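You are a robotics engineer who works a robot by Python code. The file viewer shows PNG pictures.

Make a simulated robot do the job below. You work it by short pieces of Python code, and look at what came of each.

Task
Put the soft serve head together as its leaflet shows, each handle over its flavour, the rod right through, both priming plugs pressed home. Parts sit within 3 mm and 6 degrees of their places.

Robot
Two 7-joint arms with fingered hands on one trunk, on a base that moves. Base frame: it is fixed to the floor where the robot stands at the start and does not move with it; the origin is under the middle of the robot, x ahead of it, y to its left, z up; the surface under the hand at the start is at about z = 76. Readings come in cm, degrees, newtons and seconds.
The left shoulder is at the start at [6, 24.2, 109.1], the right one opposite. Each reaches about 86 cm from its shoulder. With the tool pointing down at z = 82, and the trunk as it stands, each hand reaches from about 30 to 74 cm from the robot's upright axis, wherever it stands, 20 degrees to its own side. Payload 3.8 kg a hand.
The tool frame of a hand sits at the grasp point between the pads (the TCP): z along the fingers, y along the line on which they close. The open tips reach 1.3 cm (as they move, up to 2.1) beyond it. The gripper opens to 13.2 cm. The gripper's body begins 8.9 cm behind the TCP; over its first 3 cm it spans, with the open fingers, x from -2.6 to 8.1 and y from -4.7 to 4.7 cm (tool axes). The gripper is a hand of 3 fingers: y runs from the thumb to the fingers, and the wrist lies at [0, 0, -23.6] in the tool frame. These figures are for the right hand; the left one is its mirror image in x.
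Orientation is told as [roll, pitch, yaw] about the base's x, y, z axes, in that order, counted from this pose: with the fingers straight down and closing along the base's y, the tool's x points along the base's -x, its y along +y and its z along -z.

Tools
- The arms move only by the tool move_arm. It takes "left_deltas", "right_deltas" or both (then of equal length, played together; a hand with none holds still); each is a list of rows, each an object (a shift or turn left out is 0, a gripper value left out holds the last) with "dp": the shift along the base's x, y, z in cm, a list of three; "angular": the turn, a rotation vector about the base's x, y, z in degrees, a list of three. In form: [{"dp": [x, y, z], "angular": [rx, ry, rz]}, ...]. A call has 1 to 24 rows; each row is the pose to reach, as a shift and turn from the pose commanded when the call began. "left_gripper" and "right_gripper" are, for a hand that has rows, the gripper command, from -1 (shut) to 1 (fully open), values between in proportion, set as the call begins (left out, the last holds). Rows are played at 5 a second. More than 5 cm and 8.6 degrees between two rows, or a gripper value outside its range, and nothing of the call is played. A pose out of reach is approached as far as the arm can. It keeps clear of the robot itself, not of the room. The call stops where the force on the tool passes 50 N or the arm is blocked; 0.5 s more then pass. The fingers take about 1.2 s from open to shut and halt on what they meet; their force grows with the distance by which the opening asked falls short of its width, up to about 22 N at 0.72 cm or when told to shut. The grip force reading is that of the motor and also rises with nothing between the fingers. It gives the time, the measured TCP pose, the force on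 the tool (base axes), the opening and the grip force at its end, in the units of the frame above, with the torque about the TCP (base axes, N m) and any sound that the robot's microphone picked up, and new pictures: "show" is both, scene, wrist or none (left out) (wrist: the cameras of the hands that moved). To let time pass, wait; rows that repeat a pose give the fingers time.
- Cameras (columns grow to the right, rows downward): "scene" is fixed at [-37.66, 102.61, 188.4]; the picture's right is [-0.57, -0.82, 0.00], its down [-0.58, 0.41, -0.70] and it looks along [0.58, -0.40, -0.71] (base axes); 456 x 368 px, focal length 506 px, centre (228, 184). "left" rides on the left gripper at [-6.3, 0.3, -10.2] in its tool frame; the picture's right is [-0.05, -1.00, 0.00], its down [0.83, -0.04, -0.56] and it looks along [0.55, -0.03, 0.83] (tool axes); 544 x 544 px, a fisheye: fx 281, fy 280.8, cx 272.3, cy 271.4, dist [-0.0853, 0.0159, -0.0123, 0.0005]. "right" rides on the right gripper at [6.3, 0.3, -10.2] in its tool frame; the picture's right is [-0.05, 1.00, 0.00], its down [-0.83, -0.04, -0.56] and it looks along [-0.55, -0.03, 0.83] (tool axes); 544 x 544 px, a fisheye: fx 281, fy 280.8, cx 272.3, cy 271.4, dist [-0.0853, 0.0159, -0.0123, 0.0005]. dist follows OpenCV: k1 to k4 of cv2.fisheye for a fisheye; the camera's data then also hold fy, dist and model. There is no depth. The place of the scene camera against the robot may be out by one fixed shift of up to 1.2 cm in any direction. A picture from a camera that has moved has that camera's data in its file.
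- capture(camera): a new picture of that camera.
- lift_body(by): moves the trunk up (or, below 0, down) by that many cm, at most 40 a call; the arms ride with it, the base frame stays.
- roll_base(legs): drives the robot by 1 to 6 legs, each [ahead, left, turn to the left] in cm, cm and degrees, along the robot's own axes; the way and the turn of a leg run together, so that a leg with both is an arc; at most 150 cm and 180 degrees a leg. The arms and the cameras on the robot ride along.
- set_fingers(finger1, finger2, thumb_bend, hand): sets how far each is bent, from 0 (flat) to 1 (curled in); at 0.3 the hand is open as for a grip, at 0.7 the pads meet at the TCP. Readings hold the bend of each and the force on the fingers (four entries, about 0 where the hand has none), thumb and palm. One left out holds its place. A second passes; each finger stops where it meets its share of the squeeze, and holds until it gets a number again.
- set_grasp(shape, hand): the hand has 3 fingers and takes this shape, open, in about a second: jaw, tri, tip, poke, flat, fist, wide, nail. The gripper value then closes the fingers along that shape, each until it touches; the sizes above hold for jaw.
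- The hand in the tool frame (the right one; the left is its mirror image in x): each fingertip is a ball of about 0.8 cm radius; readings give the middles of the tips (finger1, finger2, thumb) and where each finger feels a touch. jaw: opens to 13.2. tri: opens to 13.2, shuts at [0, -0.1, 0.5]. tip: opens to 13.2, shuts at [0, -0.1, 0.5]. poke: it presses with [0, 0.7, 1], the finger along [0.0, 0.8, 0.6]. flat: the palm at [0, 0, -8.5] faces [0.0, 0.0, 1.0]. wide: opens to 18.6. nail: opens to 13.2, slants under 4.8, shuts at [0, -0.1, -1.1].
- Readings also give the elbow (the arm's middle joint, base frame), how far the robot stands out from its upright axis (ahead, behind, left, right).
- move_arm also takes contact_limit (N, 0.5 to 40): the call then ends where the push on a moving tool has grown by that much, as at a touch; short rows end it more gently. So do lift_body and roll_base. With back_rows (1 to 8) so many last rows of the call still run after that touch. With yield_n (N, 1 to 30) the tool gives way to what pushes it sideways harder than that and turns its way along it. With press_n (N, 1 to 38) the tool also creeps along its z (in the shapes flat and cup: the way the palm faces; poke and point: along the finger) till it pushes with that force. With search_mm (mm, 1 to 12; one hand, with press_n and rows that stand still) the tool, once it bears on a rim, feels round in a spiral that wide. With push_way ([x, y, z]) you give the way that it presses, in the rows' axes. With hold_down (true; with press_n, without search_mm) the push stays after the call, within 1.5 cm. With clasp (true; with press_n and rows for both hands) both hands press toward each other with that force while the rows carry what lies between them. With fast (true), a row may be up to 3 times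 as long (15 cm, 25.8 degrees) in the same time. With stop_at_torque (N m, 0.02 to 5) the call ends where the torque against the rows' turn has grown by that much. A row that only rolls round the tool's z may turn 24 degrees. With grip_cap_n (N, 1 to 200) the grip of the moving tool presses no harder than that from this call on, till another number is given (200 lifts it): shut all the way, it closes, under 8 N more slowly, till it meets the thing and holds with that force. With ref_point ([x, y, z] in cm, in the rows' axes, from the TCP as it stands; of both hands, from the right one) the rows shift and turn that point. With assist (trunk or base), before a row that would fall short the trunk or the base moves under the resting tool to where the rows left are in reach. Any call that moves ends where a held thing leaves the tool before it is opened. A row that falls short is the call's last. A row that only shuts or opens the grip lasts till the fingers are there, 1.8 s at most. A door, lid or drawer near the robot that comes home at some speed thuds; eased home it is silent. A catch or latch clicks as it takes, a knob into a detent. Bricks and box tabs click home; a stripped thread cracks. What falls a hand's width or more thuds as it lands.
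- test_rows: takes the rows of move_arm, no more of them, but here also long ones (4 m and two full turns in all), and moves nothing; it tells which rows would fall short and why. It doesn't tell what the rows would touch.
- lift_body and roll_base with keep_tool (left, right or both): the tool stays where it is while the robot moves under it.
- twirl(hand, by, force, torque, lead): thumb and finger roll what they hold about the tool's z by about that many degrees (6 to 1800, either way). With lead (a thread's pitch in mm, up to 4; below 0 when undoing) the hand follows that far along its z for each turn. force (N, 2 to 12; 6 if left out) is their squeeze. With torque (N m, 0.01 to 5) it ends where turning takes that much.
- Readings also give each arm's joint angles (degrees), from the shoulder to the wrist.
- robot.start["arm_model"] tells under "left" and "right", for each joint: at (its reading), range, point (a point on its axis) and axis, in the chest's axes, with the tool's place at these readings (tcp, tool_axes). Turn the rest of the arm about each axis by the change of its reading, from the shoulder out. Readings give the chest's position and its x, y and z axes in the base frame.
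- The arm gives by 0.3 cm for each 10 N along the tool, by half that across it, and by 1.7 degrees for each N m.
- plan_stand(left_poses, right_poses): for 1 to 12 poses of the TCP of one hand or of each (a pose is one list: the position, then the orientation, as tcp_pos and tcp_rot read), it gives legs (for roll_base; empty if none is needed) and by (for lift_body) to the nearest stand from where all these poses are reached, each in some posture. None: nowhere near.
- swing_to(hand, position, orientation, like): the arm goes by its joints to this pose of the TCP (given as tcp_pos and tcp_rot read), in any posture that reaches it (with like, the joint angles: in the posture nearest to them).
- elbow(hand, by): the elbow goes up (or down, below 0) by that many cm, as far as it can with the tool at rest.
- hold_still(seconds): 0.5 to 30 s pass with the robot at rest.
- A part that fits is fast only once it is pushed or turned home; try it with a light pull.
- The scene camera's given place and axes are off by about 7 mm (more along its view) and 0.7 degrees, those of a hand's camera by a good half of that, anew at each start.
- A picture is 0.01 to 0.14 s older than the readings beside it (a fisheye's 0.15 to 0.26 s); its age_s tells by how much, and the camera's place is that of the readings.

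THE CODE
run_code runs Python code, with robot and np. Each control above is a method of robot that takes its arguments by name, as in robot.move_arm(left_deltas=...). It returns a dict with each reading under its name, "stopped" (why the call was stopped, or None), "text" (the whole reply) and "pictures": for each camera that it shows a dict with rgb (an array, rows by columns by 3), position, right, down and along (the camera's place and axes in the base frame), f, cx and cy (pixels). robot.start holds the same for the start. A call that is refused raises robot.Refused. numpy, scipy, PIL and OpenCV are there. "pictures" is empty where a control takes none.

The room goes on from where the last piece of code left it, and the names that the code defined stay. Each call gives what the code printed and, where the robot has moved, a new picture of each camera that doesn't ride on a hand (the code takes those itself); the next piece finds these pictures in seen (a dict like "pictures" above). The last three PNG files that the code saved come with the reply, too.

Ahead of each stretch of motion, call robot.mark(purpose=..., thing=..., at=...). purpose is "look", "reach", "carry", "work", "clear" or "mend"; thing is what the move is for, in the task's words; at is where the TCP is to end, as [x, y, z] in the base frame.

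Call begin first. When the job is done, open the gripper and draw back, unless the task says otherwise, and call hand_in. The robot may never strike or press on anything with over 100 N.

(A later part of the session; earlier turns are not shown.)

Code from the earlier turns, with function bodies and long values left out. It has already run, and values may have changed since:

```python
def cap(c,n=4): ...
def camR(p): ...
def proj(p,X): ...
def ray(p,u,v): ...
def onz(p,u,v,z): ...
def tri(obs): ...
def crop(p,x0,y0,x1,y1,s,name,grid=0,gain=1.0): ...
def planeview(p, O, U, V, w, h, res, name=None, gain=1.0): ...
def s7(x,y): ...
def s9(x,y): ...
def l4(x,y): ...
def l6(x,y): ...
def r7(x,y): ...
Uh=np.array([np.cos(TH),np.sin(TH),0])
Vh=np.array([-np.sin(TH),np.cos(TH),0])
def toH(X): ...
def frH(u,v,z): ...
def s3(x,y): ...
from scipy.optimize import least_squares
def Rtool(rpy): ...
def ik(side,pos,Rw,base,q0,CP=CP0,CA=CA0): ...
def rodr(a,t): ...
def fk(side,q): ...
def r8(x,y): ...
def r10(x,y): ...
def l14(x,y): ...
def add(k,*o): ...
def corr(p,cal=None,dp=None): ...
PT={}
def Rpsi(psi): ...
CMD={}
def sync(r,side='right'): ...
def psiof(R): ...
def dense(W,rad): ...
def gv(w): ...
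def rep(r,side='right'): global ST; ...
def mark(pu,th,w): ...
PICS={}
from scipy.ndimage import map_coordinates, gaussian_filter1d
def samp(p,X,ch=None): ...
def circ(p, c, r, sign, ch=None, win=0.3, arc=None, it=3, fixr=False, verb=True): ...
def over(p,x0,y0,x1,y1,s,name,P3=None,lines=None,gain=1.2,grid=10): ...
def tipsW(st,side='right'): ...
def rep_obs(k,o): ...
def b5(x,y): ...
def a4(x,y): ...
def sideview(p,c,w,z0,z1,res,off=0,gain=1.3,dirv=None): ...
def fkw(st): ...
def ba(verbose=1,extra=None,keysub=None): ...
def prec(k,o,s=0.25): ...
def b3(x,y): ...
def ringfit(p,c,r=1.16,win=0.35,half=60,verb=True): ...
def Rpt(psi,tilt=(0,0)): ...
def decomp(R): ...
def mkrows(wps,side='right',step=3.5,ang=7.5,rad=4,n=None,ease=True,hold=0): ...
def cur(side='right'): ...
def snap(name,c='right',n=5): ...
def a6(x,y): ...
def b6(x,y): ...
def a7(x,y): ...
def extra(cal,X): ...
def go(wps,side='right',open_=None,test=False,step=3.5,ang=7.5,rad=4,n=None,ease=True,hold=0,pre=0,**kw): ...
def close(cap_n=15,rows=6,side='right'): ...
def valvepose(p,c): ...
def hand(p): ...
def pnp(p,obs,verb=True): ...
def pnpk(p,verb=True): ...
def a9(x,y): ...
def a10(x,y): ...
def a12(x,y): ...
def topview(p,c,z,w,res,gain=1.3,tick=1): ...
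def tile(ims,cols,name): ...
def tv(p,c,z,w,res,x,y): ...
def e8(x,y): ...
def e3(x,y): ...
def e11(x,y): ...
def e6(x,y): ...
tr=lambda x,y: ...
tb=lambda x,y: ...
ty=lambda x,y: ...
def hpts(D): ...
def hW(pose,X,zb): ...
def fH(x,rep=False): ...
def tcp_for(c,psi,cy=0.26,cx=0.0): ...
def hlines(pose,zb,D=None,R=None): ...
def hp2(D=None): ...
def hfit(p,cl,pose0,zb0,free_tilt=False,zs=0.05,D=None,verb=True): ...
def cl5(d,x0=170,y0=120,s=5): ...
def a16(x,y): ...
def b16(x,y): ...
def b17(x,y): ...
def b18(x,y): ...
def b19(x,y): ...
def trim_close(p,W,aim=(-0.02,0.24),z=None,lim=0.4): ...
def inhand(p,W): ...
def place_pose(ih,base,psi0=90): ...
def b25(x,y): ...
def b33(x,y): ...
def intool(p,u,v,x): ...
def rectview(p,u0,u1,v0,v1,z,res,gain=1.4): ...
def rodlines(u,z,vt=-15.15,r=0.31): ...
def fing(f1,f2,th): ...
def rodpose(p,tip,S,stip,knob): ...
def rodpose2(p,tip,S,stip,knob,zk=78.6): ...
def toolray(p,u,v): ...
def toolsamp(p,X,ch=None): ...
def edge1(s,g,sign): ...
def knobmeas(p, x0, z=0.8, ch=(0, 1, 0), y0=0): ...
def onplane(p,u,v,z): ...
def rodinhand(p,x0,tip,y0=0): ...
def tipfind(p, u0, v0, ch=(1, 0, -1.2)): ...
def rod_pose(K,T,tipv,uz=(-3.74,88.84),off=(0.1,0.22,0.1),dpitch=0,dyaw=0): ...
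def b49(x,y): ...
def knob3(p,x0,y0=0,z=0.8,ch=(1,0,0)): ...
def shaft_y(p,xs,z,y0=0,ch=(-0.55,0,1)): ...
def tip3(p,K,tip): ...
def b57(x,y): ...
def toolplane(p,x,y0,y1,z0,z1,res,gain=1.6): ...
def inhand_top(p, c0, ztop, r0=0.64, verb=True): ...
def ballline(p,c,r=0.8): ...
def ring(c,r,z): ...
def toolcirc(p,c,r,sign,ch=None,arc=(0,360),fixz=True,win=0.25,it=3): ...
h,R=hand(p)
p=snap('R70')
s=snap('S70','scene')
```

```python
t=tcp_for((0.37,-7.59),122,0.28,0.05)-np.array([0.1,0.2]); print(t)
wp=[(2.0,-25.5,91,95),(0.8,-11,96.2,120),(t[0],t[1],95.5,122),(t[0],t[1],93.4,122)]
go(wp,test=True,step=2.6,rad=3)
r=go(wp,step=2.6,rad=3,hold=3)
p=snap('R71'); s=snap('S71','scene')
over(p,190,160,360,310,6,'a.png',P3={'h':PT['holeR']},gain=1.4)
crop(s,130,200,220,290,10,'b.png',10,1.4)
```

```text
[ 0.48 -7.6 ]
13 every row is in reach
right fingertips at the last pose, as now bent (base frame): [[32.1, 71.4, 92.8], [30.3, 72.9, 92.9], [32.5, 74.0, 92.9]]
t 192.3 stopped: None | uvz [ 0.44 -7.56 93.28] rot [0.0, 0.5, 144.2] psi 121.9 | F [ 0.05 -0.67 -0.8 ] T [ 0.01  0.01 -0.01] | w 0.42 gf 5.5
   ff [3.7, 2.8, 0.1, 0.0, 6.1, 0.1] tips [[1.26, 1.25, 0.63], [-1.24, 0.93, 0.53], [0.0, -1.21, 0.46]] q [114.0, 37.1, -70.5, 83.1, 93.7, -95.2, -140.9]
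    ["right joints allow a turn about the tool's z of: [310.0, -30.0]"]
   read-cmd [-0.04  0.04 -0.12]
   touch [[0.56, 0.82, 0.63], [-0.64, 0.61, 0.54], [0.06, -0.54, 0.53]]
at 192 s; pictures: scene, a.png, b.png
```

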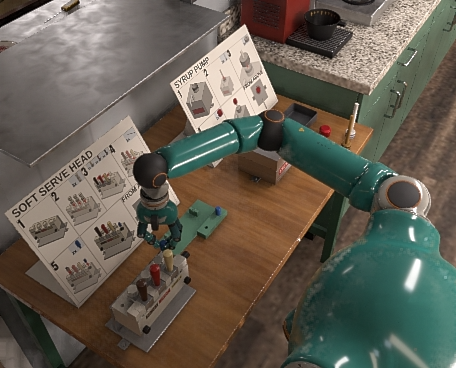

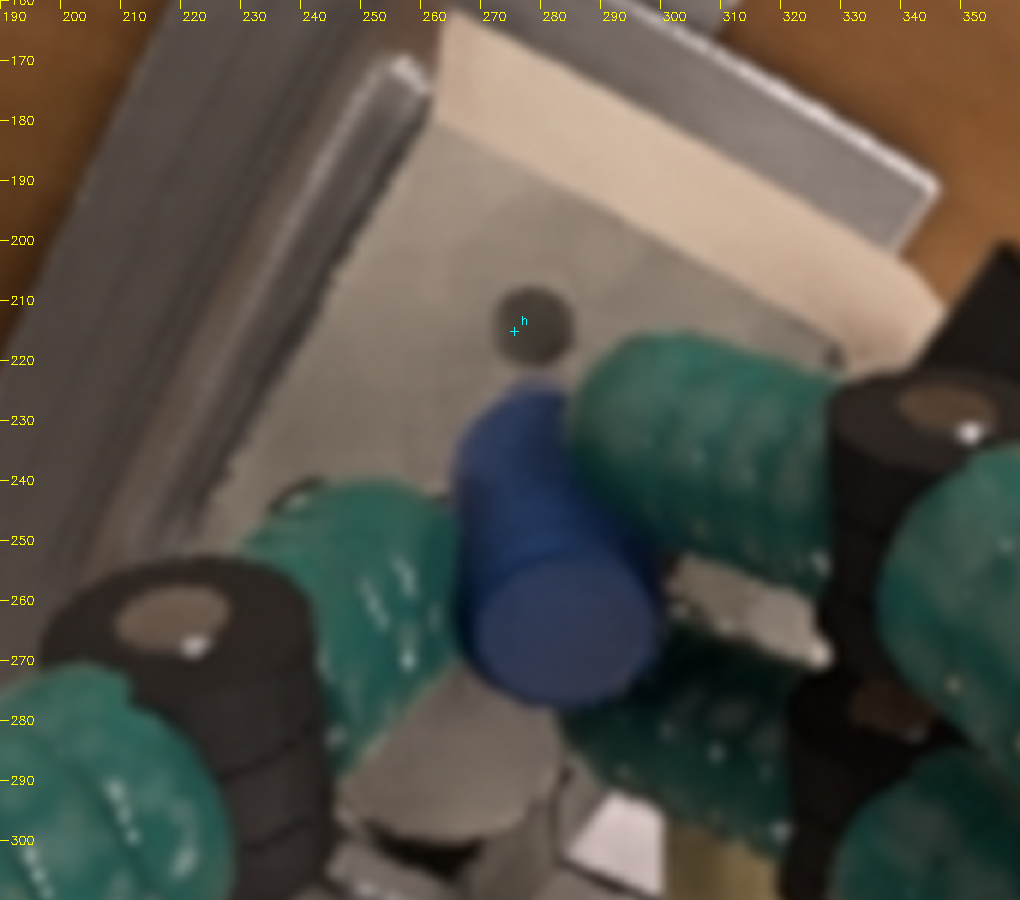

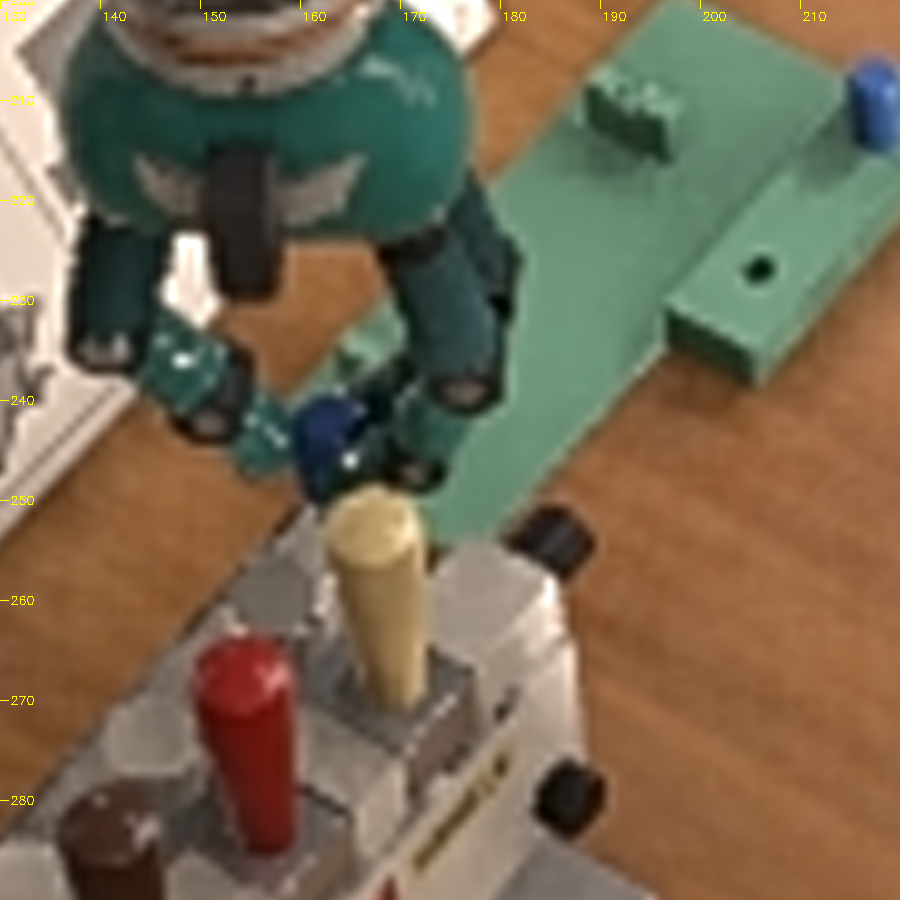

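```python
p=PICS['R71']; h,R=hand(p); print('hand',toH(h), 'tool z axis in head frame',R[:,2]@Uh,R[:,2]@Vh)
zt=93.38-87.74
c,r_,c2,m=toolcirc(p,(0.1,0.3,zt),0.43,-1,win=0.2); print('hole',c,r_,m,'px',proj(corr(p),h+R@c))
ct,r_,c2,m=toolcirc(p,(0.0,0.3,-0.3),0.64,-1,ch=(0,0,1),arc=(-80,80),win=0.12); print('top',ct,r_,m)
def tring(p,c,r):
    h,R=hand(p); t=np.linspace(0,2*np.pi,60); return h+(np.array(c)+r*np.stack([np.cos(t),np.sin(t),0*t],1))@R.T
def plugrings(p,x,y,z,dx=0,dy=0,L=3.75):
    ax=lambda s:(x+dx*s,y+dy*s,z+s)
    return [tring(p,ax(0),0.64),tring(p,ax(0.3),0.79),tring(p,ax(2.55),0.79),tring(p,ax(L),0.33)]
over(p,250,195,315,290,11,'a.png',P3={},lines=plugrings(p,0.0,0.32,-0.3)+[tring(p,c,0.43)],gain=2)
over(PICS['R70'],250,195,315,290,11,'b.png',P3={},lines=plugrings(PICS['R70'],0.0,0.32,-0.3),gain=1.7)
over(PICS['R68'],250,195,315,290,11,'c.png',P3={},lines=plugrings(PICS['R68'],0.01,0.22,-0.3)[:3],gain=1.7)
```

```text
hand [ 0.45 -7.53 93.25] tool z axis in head frame 0.003984577375532536 -0.006965413556636608
hole [-0.06  0.3   5.64] 0.43976984719938167 0.008445493678983094 px [278.78 214.52]
top [-0.06  0.19 -0.3 ] 0.7074899315375401 0.006370687852897047
at 192 s; pictures: a.png, b.png, c.png
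```

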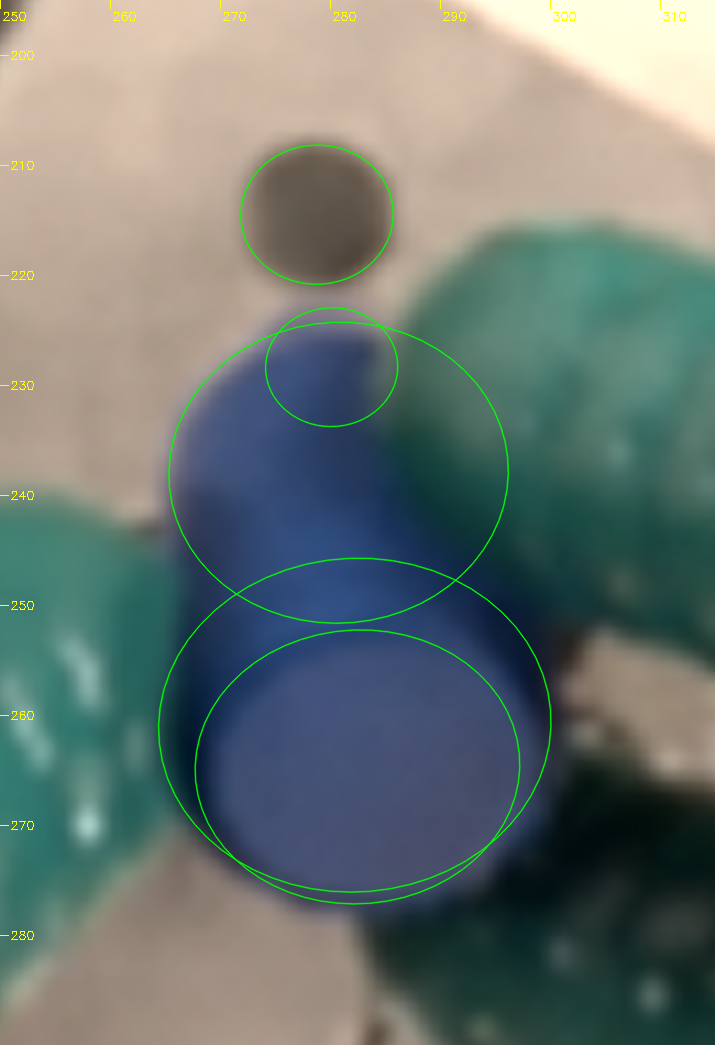

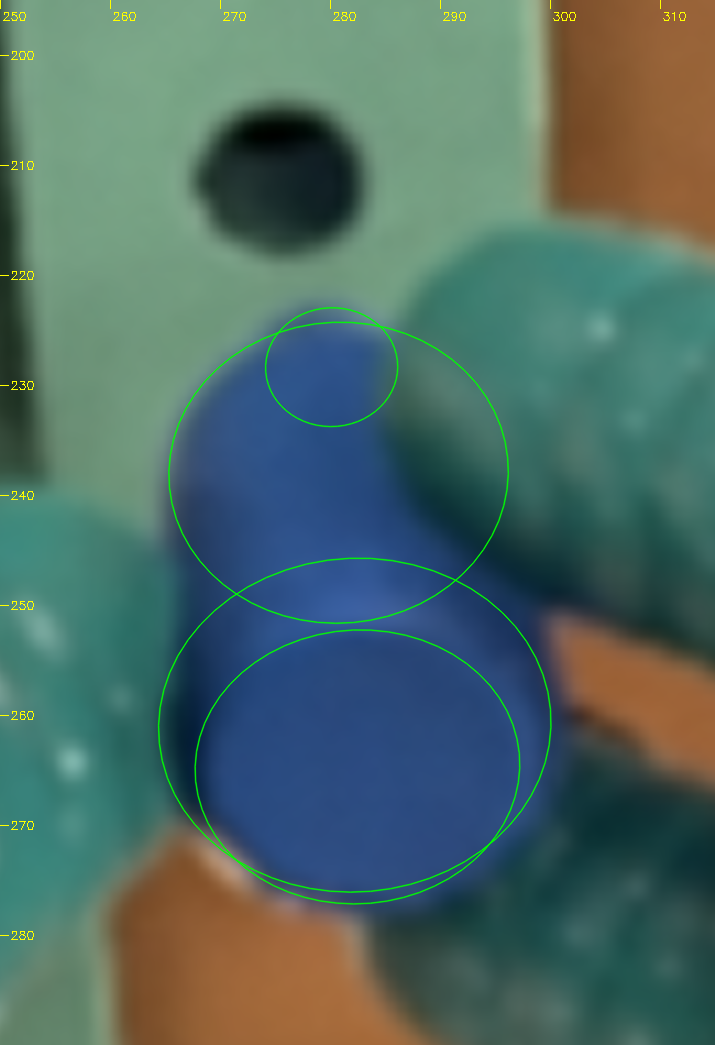

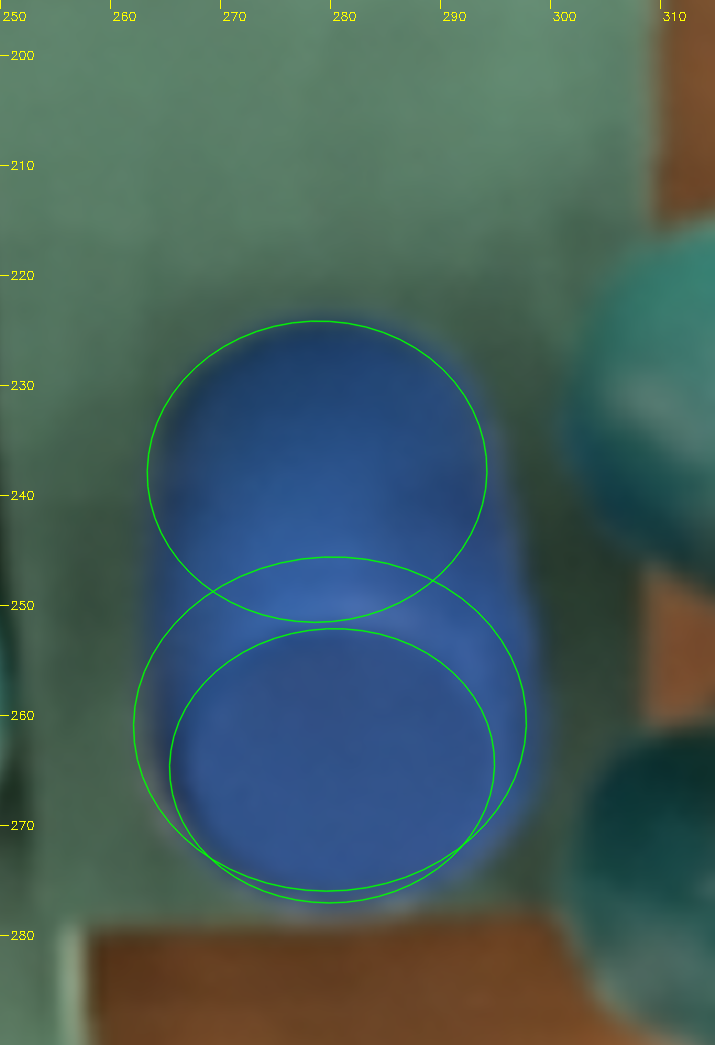

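```python
c=cur()
r=go([(c[0],c[1],90.1,122)],n=14,hold=2,contact_limit=4)
p=snap('R72'); s=snap('S72','scene')
over(p,200,170,360,320,6,'a.png',P3={'h':PT['holeR']},gain=1.6)
crop(s,130,210,210,290,11,'b.png',10,1.4)
```

```text
t 195.7 stopped: None | uvz [ 0.35 -7.59 90.02] rot [0.0, 0.4, 144.2] psi 121.9 | F [-0.36 -0.61  0.1 ] T [-0.01  0.04 -0.02] | w 0.42 gf 5.8
   ff [3.6, 3.0, 0.0, 0.0, 6.2, 0.0] tips [[1.26, 1.25, 0.63], [-1.24, 0.93, 0.53], [0.0, -1.21, 0.46]] q [111.0, 36.6, -71.6, 84.1, 91.3, -92.9, -140.4]
    ["right joints allow a turn about the tool's z of: [310.0, -30.0]"]
   read-cmd [-0.13  0.01 -0.08]
   touch [[0.61, 0.86, 0.62], [-0.62, 0.69, 0.49], [0.06, -0.48, 0.48]]
at 196 s; pictures: scene, a.png, b.png
```

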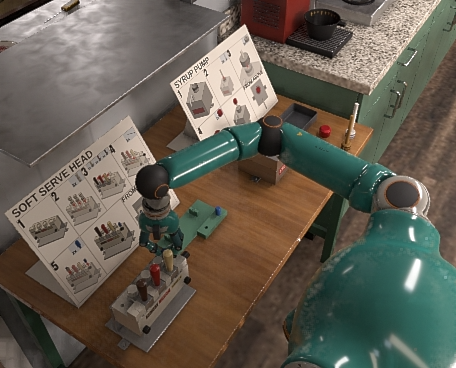

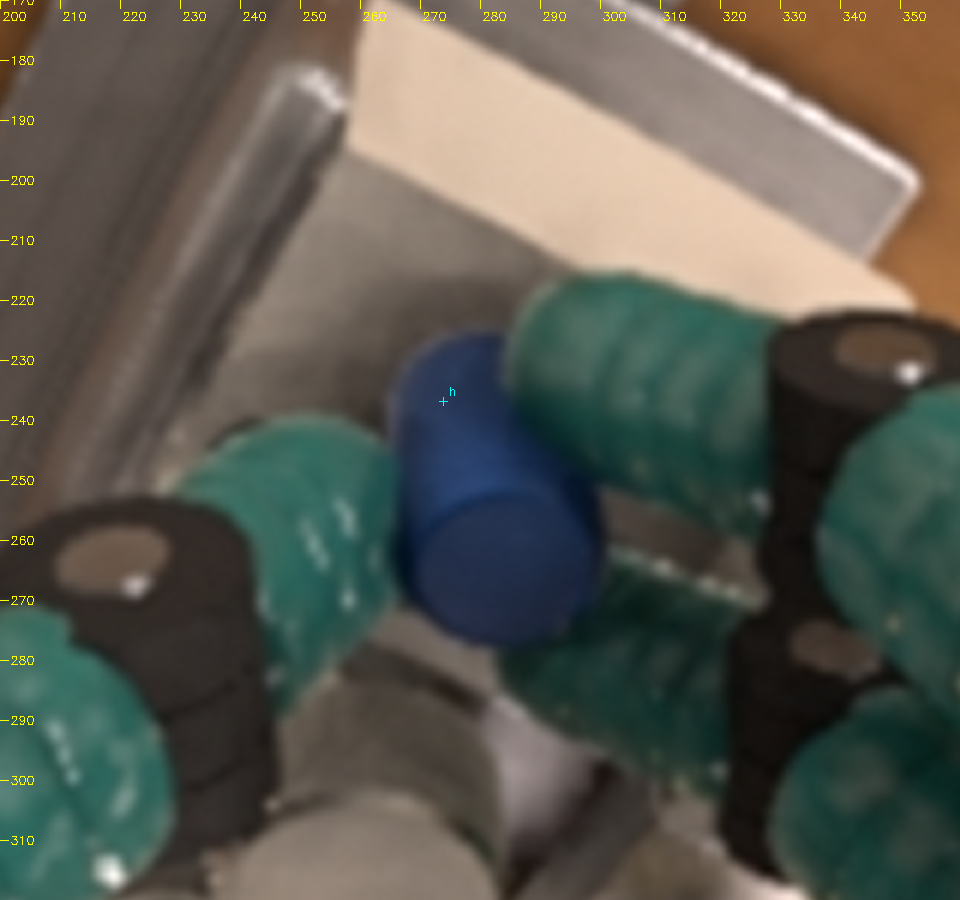

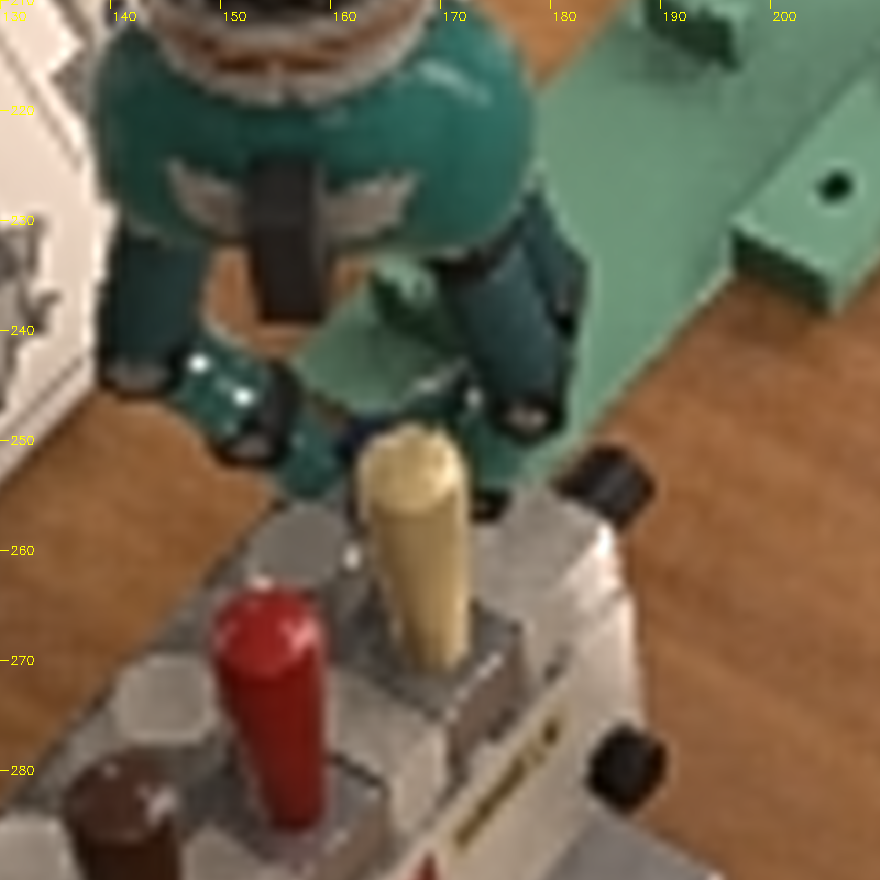

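```python
mark('work','first priming plug',(0.48,-7.6,89.7))
c=cur()
r=go([(c[0],c[1],89.4,122)],n=10,ease=False,hold=2,contact_limit=6)
print(r['text'][-600:])
p=snap('R73')
over(p,200,170,360,320,6,'a.png',P3={'h':PT['holeR']},gain=1.6)
```

```text
t 198.5 stopped: stopped in row 12 (right hand): the force on the tool changed by as much as was asked; the commanded pose now lies on the row's line, as far along as the tool got | uvz [ 0.62 -7.37 89.61] rot [0.2, 0.3, 144.4] psi 122.1 | F [1.15 0.18 0.3 ] T [0.02 0.07 0.03] | w 0.32 gf 8.2
   ff [4.7, 9.7, 0.0, 0.1, 8.2, 0.1] tips [[1.22, 1.02, 0.58], [-1.2, 0.91, 0.47], [0.02, -1.2, 0.44]] q [110.6, 36.2, -71.6, 83.4, 91.0, -92.7, -141.0]
    ["right joints allow a turn about the tool's z of: [310.0, -30.0]", 'heard: snap', "stopped in row 12 (right hand): the force on the tool changed by as much as was asked; the commanded pose now lies on the row's line, as far along as the tool got"]
   cmd now [  0.48  -7.6   89.61 122.     0.     0.  ]
   touch [[0.67, 0.78, 0.6], [-1.06, 1.33, 0.3], [0.06, -0.53, 0.49]]
49]]
right_joint angles: [110.6, 36.2, -71.6, 83.4, 91.0, -92.7, -141.0]
right_elbow: [30.63, 43.22, 111.83]
right joints allow a turn about the tool's z of: [310.0, -30.0]
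trunk travel left (down, up): [-40.1, 8.0]
robot x, y, heading: [-16.95, 53.31, 22.2]
stands out: [57.8, 28.0, 60.3, 33.6]
chest position: [-13.87, 54.83, 110.15]
chest axes: [[0.8478, 0.3465, -0.4015], [-0.3783, 0.9257, 0.0], [0.3717, 0.1519, 0.9159]]
heard: snap
stopped in row 12 (right hand): the force on the tool changed by as much as was asked; the commanded pose now lies on the row's line, as far along as the tool got
at 199 s; pictures: scene, a.png
```

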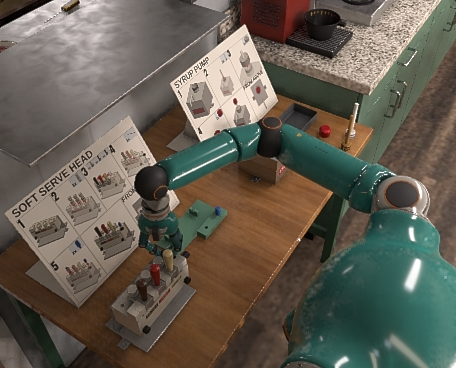

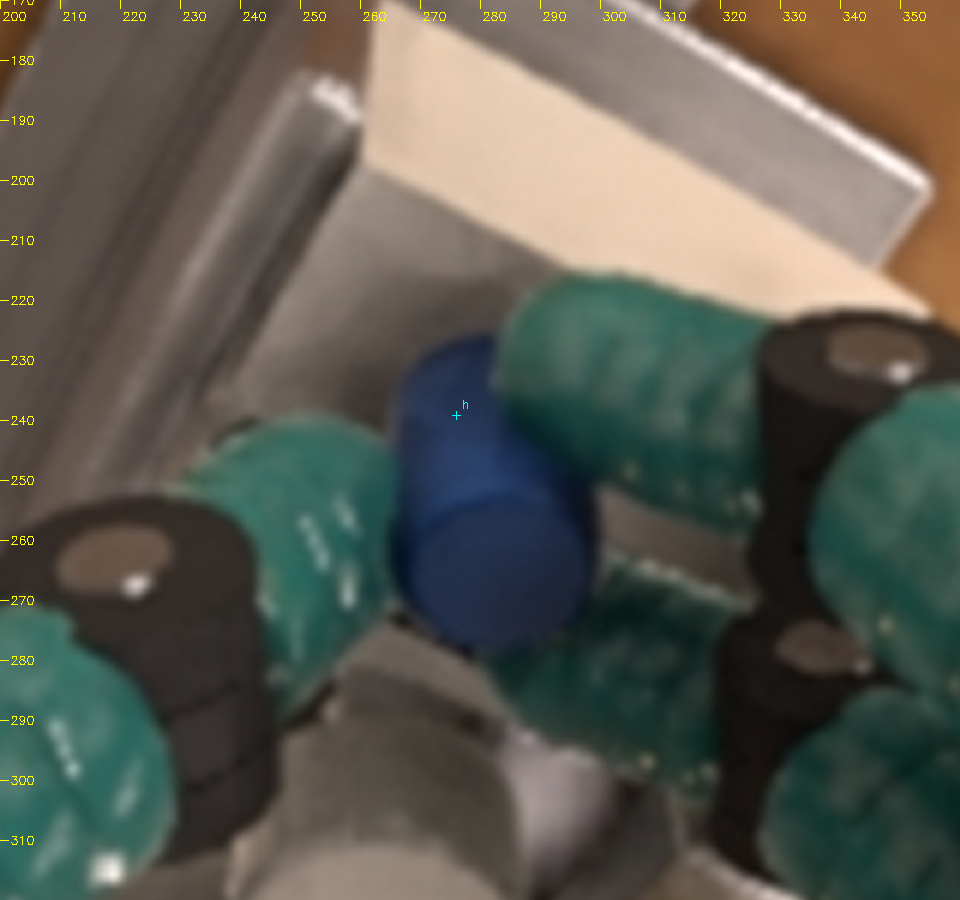

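```python
c=cur()
r=go([(c[0]+0.05,c[1]+0.04,c[2]+0.12,122)],n=3,ease=False,hold=2,contact_limit=2.5)
p=snap('R74')
over(p,200,170,360,320,6,'a.png',P3={'h':PT['holeR']},gain=1.6)
```

```text
t 200.0 stopped: stopped in row 5 (right hand): the force on the tool changed by as much as was asked; the commanded pose now lies on the row's line, as far along as the tool got | uvz [ 0.64 -7.33 89.65] rot [0.1, 0.3, 144.4] psi 122.1 | F [-1.27 -0.99 -0.4 ] T [-0.05  0.06  0.02] | w 0.31 gf 6.4
   ff [4.9, 7.7, 0.1, 0.1, 6.0, 0.0] tips [[1.22, 1.02, 0.58], [-1.2, 0.91, 0.47], [0.02, -1.2, 0.44]] q [110.7, 36.2, -71.6, 83.4, 91.0, -92.7, -141.0]
    ["right joints allow a turn about the tool's z of: [310.0, -30.0]", "stopped in row 5 (right hand): the force on the tool changed by as much as was asked; the commanded pose now lies on the row's line, as far along as the tool got"]
   cmd now [  0.53  -7.56  89.72 122.     0.     0.  ]
   touch [[0.79, 0.85, 0.58], [-0.9, 1.37, 0.32], [0.11, -0.51, 0.4]]
at 200 s; pictures: scene, a.png
```

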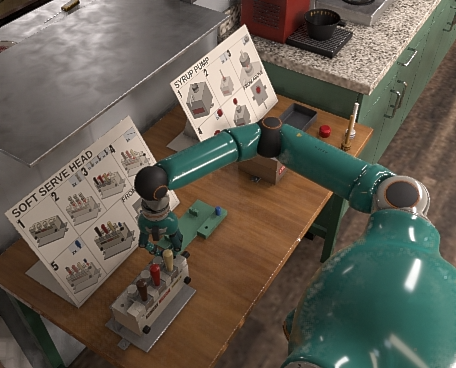

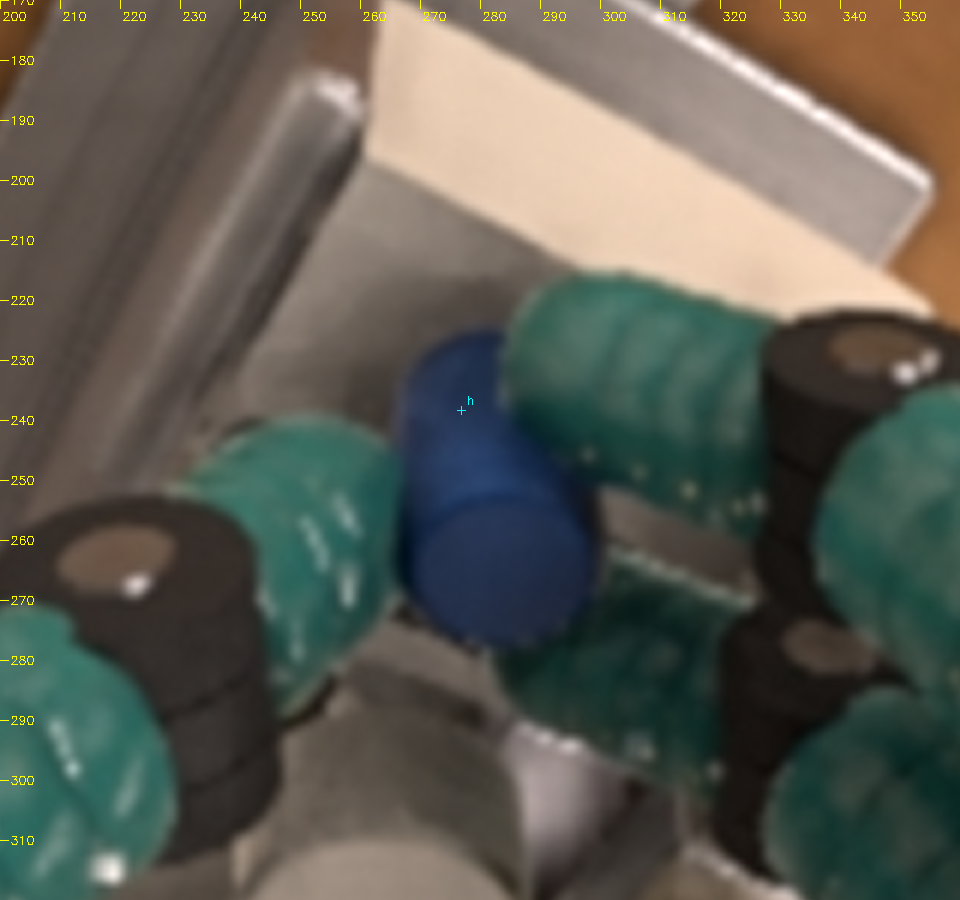

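```python
mark('clear','first priming plug',(0.6,-7.6,93.5))
c=cur()
p0=frH(*c[:3]); dz=[0.0,0.08,0.2,0.4,0.7,1.1,1.7,2.5,3.3,3.8,3.8,3.8]
rows=[{'dp':[0.,0.,float(z)]} for z in dz]
r=robot.move_arm(right_deltas=rows,right_gripper=gv(1.3)); rep(r)
print(r['stopped'])
if not r['stopped']: CMD['right']=(CMD['right'][0]+np.array([0,0,3.8]),CMD['right'][1])
print(cur())
p=snap('R75'); s=snap('S75','scene')
over(p,200,150,370,320,6,'a.png',P3={'h':PT['holeR']},gain=1.6)
crop(s,110,210,210,330,8,'b.png',10,1.4)
```

```text
t 203.2 stopped: None | uvz [ 0.49 -7.41 93.56] rot [0.0, 0.3, 144.3] psi 122.0 | F [0.28 0.42 0.7 ] T [-0.02 -0.03 -0.03] | w 1.23 gf 0.0
   ff [0.1, 0.0, 0.0, 0.0, 0.0, 0.1] tips [[1.21, 1.47, 0.47], [-1.23, 1.52, 0.49], [-0.05, -1.6, 0.43]] q [113.7, 36.6, -69.4, 82.5, 93.3, -96.2, -141.1]
    ["right joints allow a turn about the tool's z of: [310.0, -30.0]"]
None
[  0.53  -7.56  93.52 122.     0.     0.  ]
at 203 s; pictures: scene, a.png, b.png
```

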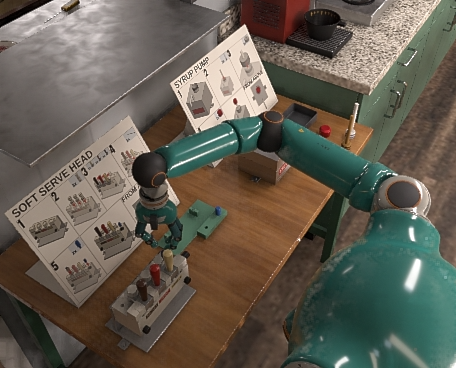

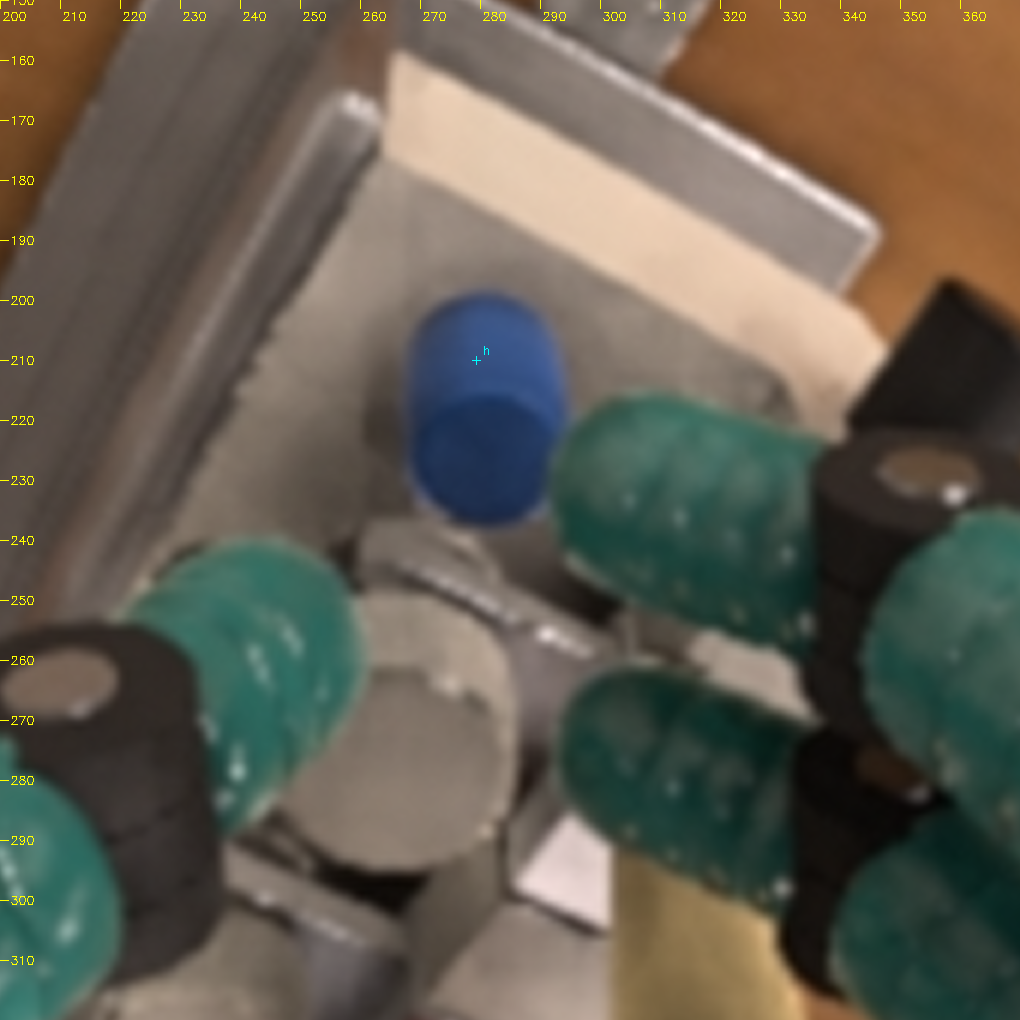

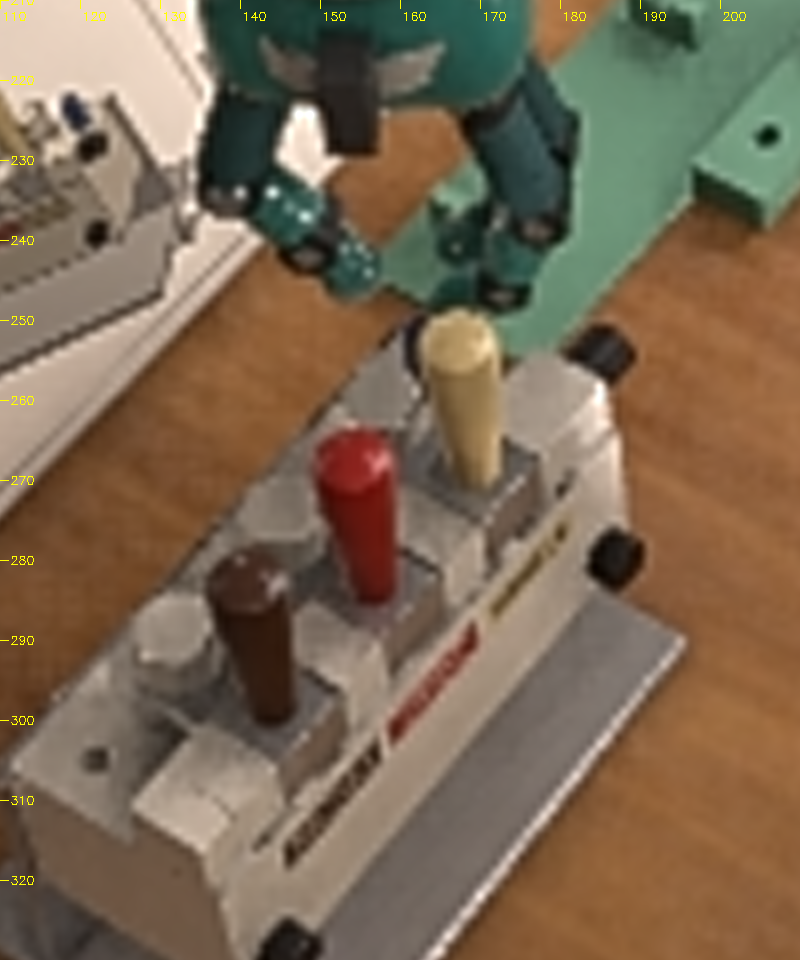

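```python
pa,pb=PICS['R71'],PICS['R75']
tile([rectview(pa,-2.8,3.2,-10.2,-5,87.74,90,gain=1.6),rectview(pb,-2.8,3.2,-10.2,-5,87.74,90,gain=1.6)],2,'a.png')
oa=circ(pa,(0.2,-7.7,87.74),0.44,-1,win=0.25)
def edge_fit(p,P0,P1,nrm,z,win=0.4):
    t=np.linspace(0,1,30)[:,None,None]; s=np.linspace(-win,win,81)[None,:,None]
    P=np.array(P0)*(1-t)+np.array(P1)*t+np.array(nrm)*s
    X=frH(0,0,z)+P[...,:1]*Uh+P[...,1:]*Vh
    g=samp(corr(p),X).mean(0); d=np.abs(np.gradient(gaussian_filter1d(g,1.5))); j=d[2:-2].argmax()+2
    return s[0,j,0]
for p in (pa,pb):
    print(p['name'],'right edge v',-9.1+edge_fit(p,(-0.3,-9.1),(2,-9.1),(0,1),87.74),'back edge u',2.4+edge_fit(p,(2.4,-9),(2.4,-6.5),(1,0),87.74,0.3))
```

```text
R71 circle [ 0.22 -7.72 87.74] r 0.436 px [278.78 214.52] mad 0.008
R71 right edge v -9.209999999999999 back edge u 2.2424999999999997
R75 right edge v -9.11 back edge u 2.355
at 203 s; pictures: a.png
```

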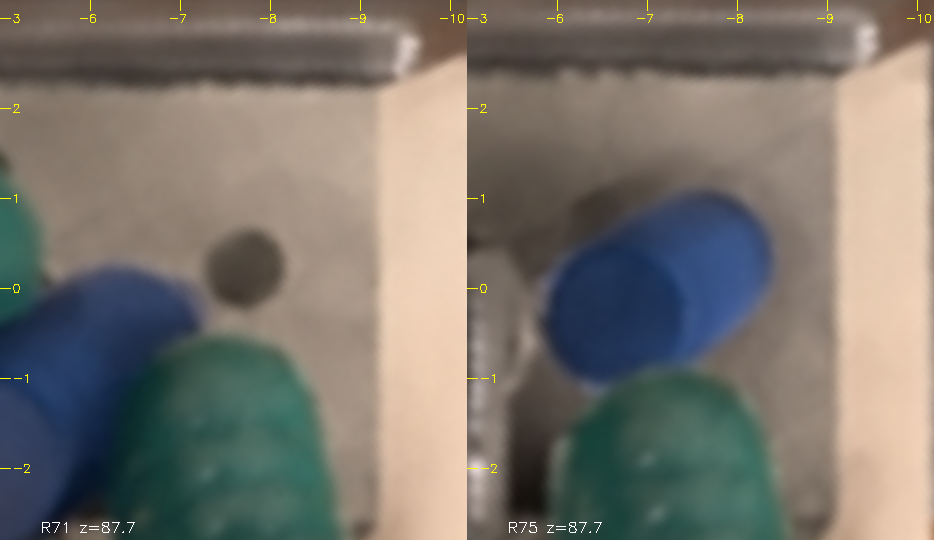

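```python
mark('reach','second priming plug',(2.26,-33.5,80.3))
wp=[(1.2,-15,93.3,113),(2.26,-33.5,87,90),(2.26,-33.5,80.3,90)]
go(wp,test=True,step=2.8,rad=4)
r=go(wp,step=2.8,rad=4,hold=3,open_=2.4)
p=snap('R76')
over(p,190,200,360,310,6.5,'a.png',P3={},gain=1.6)
print(inhand_top(p,(2.05,-33.45),80.33)[1])
```

```text
14 every row is in reach
right fingertips at the last pose, as now bent (base frame): [[42.3, 48.1, 79.8], [41.4, 50.4, 79.7], [44.7, 50.4, 79.8]]
t 206.7 stopped: None | uvz [  2.36 -33.45  80.31] rot [0.1, 0.5, 112.3] psi 90.0 | F [0.02 0.32 0.1 ] T [-0.   -0.01  0.  ] | w 2.18 gf 0.2
   ff [0.0, 0.1, 0.0, 0.1, 0.0, 0.0] tips [[1.21, 2.0, 0.49], [-1.28, 2.0, 0.62], [-0.06, -2.11, 0.42]] q [91.7, 67.7, -71.8, 92.7, 87.5, -81.1, -134.0]
    ["right joints allow a turn about the tool's z of: [300.0, -30.0]"]
   read-cmd [0.1  0.05 0.01]
R76 circle [  1.98 -33.47  80.33] r 0.640 px [280.93 262.84] mad 0.005
[-0.07  0.26 -0.01]
at 207 s; pictures: scene, a.png
```

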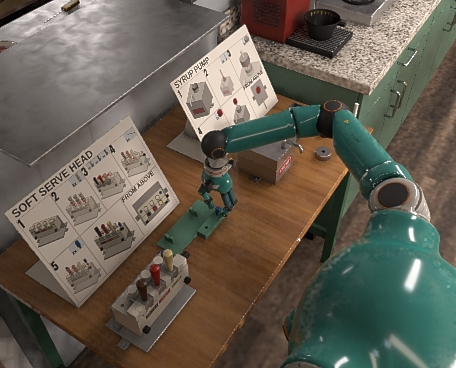

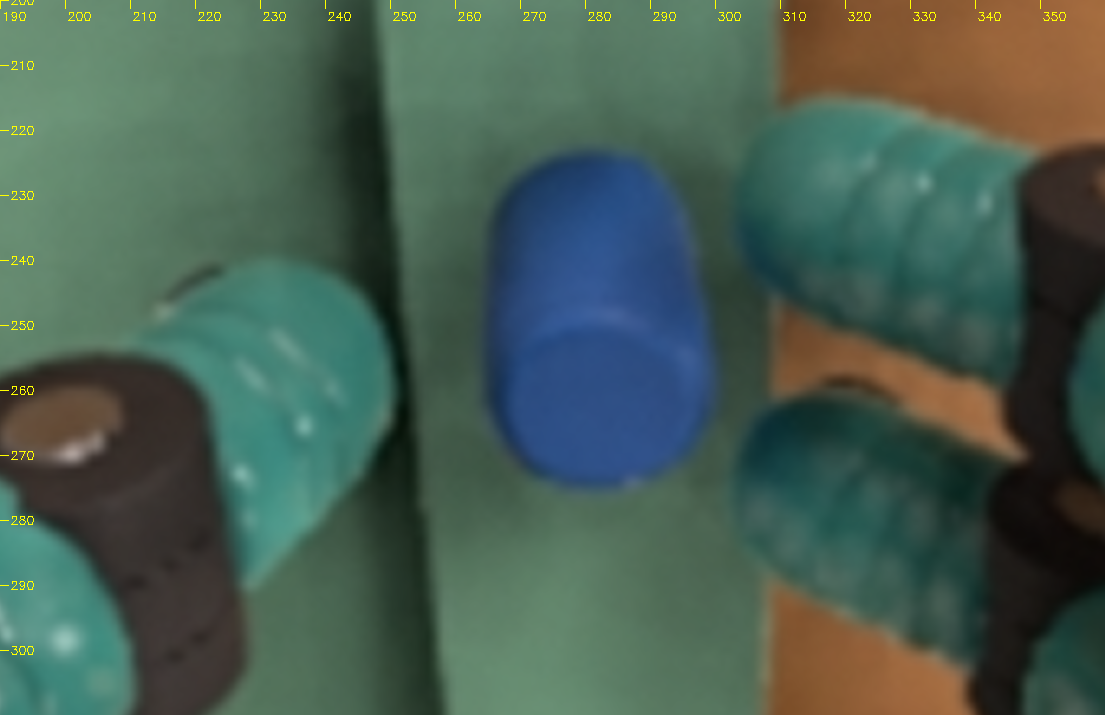

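```python
r=close(8,6)
p=snap('R77')
over(p,190,200,360,310,6.5,'a.png',P3={},gain=1.6)
```

```text
t 208.5 stopped: None | uvz [  2.36 -33.46  80.33] rot [0.1, 0.5, 112.3] psi 90.0 | F [ 0.77 -0.75 -0.1 ] T [ 0.01 -0.01 -0.05] | w 0.51 gf 8.6
   ff [3.5, 3.9, 0.1, 0.0, 7.8, 0.0] tips [[1.14, 1.1, 0.48], [-1.19, 1.11, 0.45], [0.01, -1.08, 0.34]] q [91.7, 67.7, -71.8, 92.7, 87.5, -81.1, -134.0]
    ["right joints allow a turn about the tool's z of: [300.0, -30.0]"]
   touch [[0.78, 0.75, 0.46], [-0.6, 0.86, 0.52], [0.06, -0.39, 0.37]]
at 209 s; pictures: scene, a.png
```

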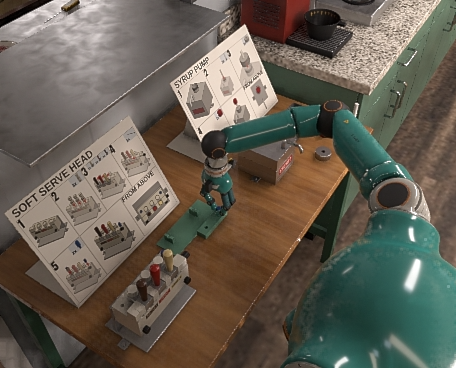

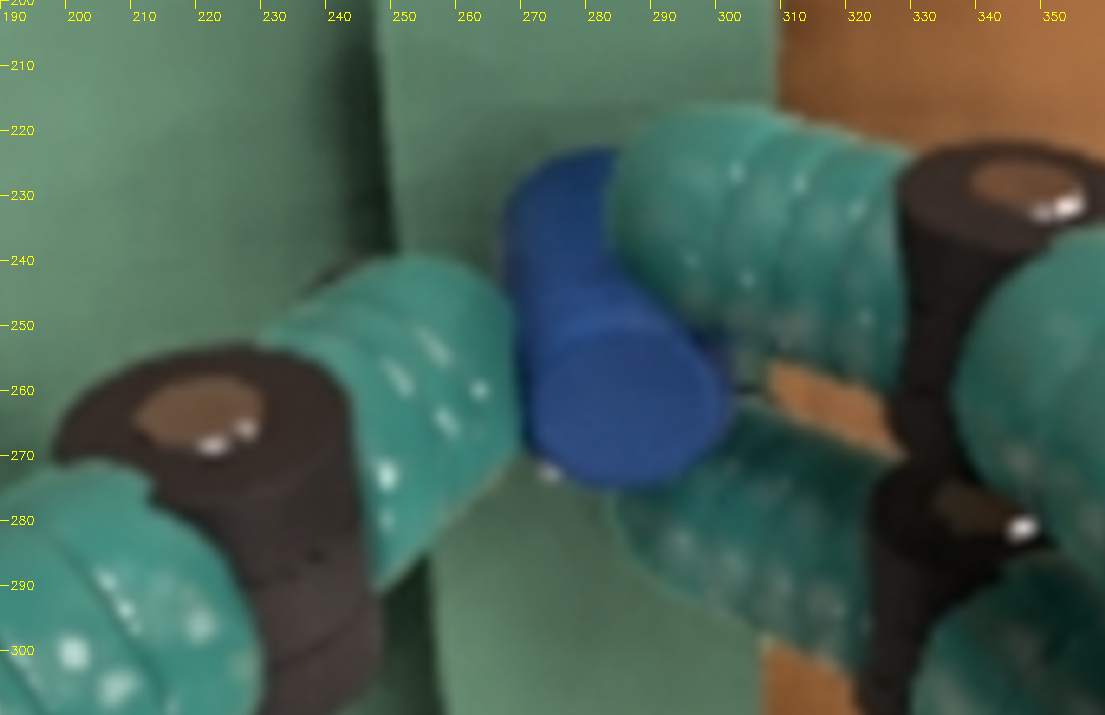

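```python
mark('carry','second priming plug',(0.6,7.5,90.2))
r=go([(2.26,-33.5,84.2,90)],n=6,hold=2)
p=snap('R78')
over(p,250,195,315,290,11,'a.png',P3={},lines=plugrings(p,-0.02,0.45,-0.05),gain=1.7)
```

```text
t 210.2 stopped: None | uvz [  2.15 -33.4   84.31] rot [0.1, 0.5, 112.3] psi 90.0 | F [ 0.82 -0.12 -0.6 ] T [ 0.01 -0.02  0.  ] | w 0.51 gf 8.0
   ff [3.6, 4.2, 0.0, 0.0, 7.6, 0.0] tips [[1.14, 1.1, 0.48], [-1.19, 1.11, 0.45], [0.01, -1.08, 0.34]] q [94.6, 69.5, -69.7, 94.3, 90.1, -85.4, -133.6]
    ["right joints allow a turn about the tool's z of: [300.0, -30.0]"]
   read-cmd [-0.11  0.1   0.11]
   touch [[0.7, 0.77, 0.47], [-0.63, 0.93, 0.51], [0.07, -0.36, 0.42]]
at 210 s; pictures: scene, a.png
```

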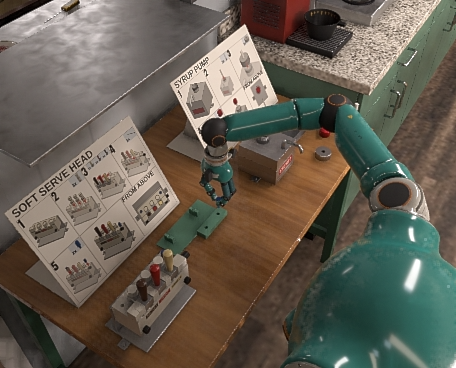

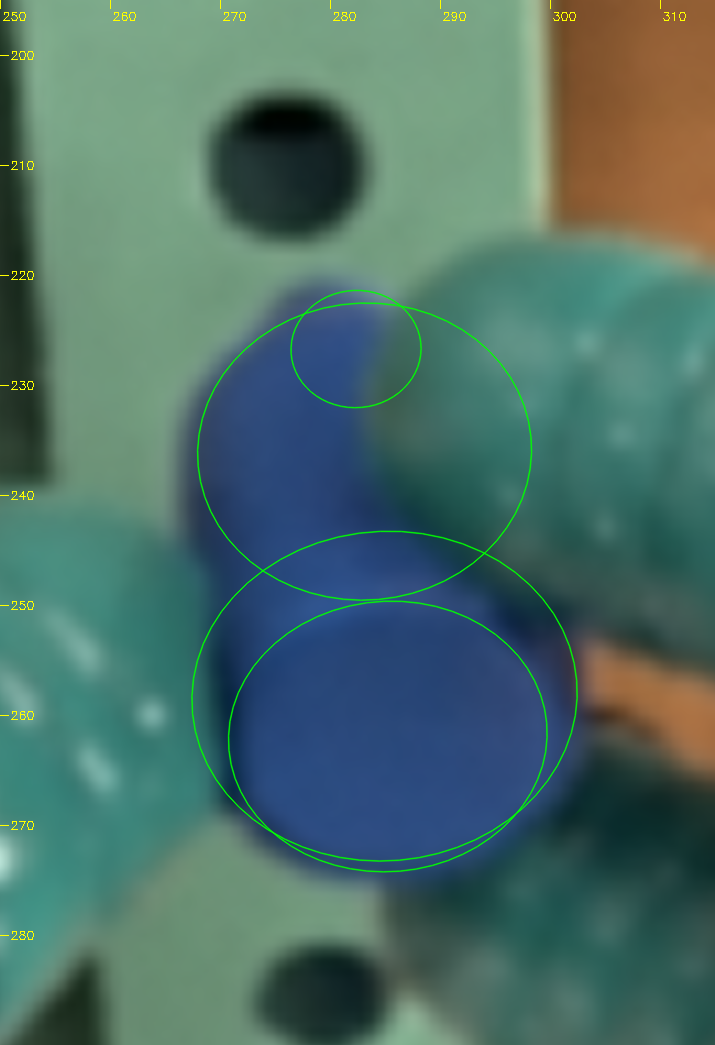

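```python
ps=48; yd=np.array([np.cos(np.radians(ps+90)),np.sin(np.radians(ps+90))])
want=0.032*yd
def leanof(tl): z=Rpt(ps,np.array(tl))[:,2]; return np.array([z@Uh,z@Vh])
tl=least_squares(lambda x:leanof(x)-want,[0,0]).x; print('tilt',tl,leanof(tl))
t=tcp_for((0.35,7.77),ps,0.46,0.0)-np.array([0.1,0.15]); print(t)
wp=[(2.2,-31,92,88),(1.8,-14,98.6,72,*(tl*0.5)),(t[0]+0.3,t[1]-0.5,98.6,ps,*tl),(t[0],t[1],96,ps,*tl),(t[0],t[1],93.6,ps,*tl)]
go(wp,test=True,step=2.9,rad=3)
rows,_,_=mkrows(wp,'right',2.9,7.5,3,None,True,3)
print(len(rows)); print(np.round([toH(CMD['right'][0]+np.array(x['dp'])) for x in rows],1))
```

```text
tilt [1.23 1.36] [-0.02  0.02]
[0.59 7.31]
20 every row is in reach
right fingertips at the last pose, as now bent (base frame): [[24.8, 86.2, 93.1], [25.6, 88.4, 93.1], [27.3, 86.6, 93.1]]
23
[[  2.3 -33.1  85.4]
 [  2.2 -32.4  87.7]
 [  2.2 -31.4  90.3]
 [  2.2 -29.6  92.4]
 [  2.1 -27.   93.5]
 [  2.  -24.4  94.6]
 [  2.  -21.8  95.6]
 [  1.9 -19.2  96.6]
 [  1.9 -16.6  97.6]
 [  1.8 -13.9  98.3]
 [  1.7 -11.1  98.6]
 [  1.6  -8.3  98.6]
 [  1.4  -5.5  98.6]
 [  1.3  -2.7  98.6]
 [  1.2   0.1  98.6]
 [  1.1   2.9  98.6]
 [  0.9   5.7  98.4]
 [  0.7   7.2  96.4]
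 [  0.6   7.3  94.4]
 [  0.6   7.3  93.6]
 [  0.6   7.3  93.6]
 [  0.6   7.3  93.6]
 [  0.6   7.3  93.6]]
at 210 s; pictures: scene
```

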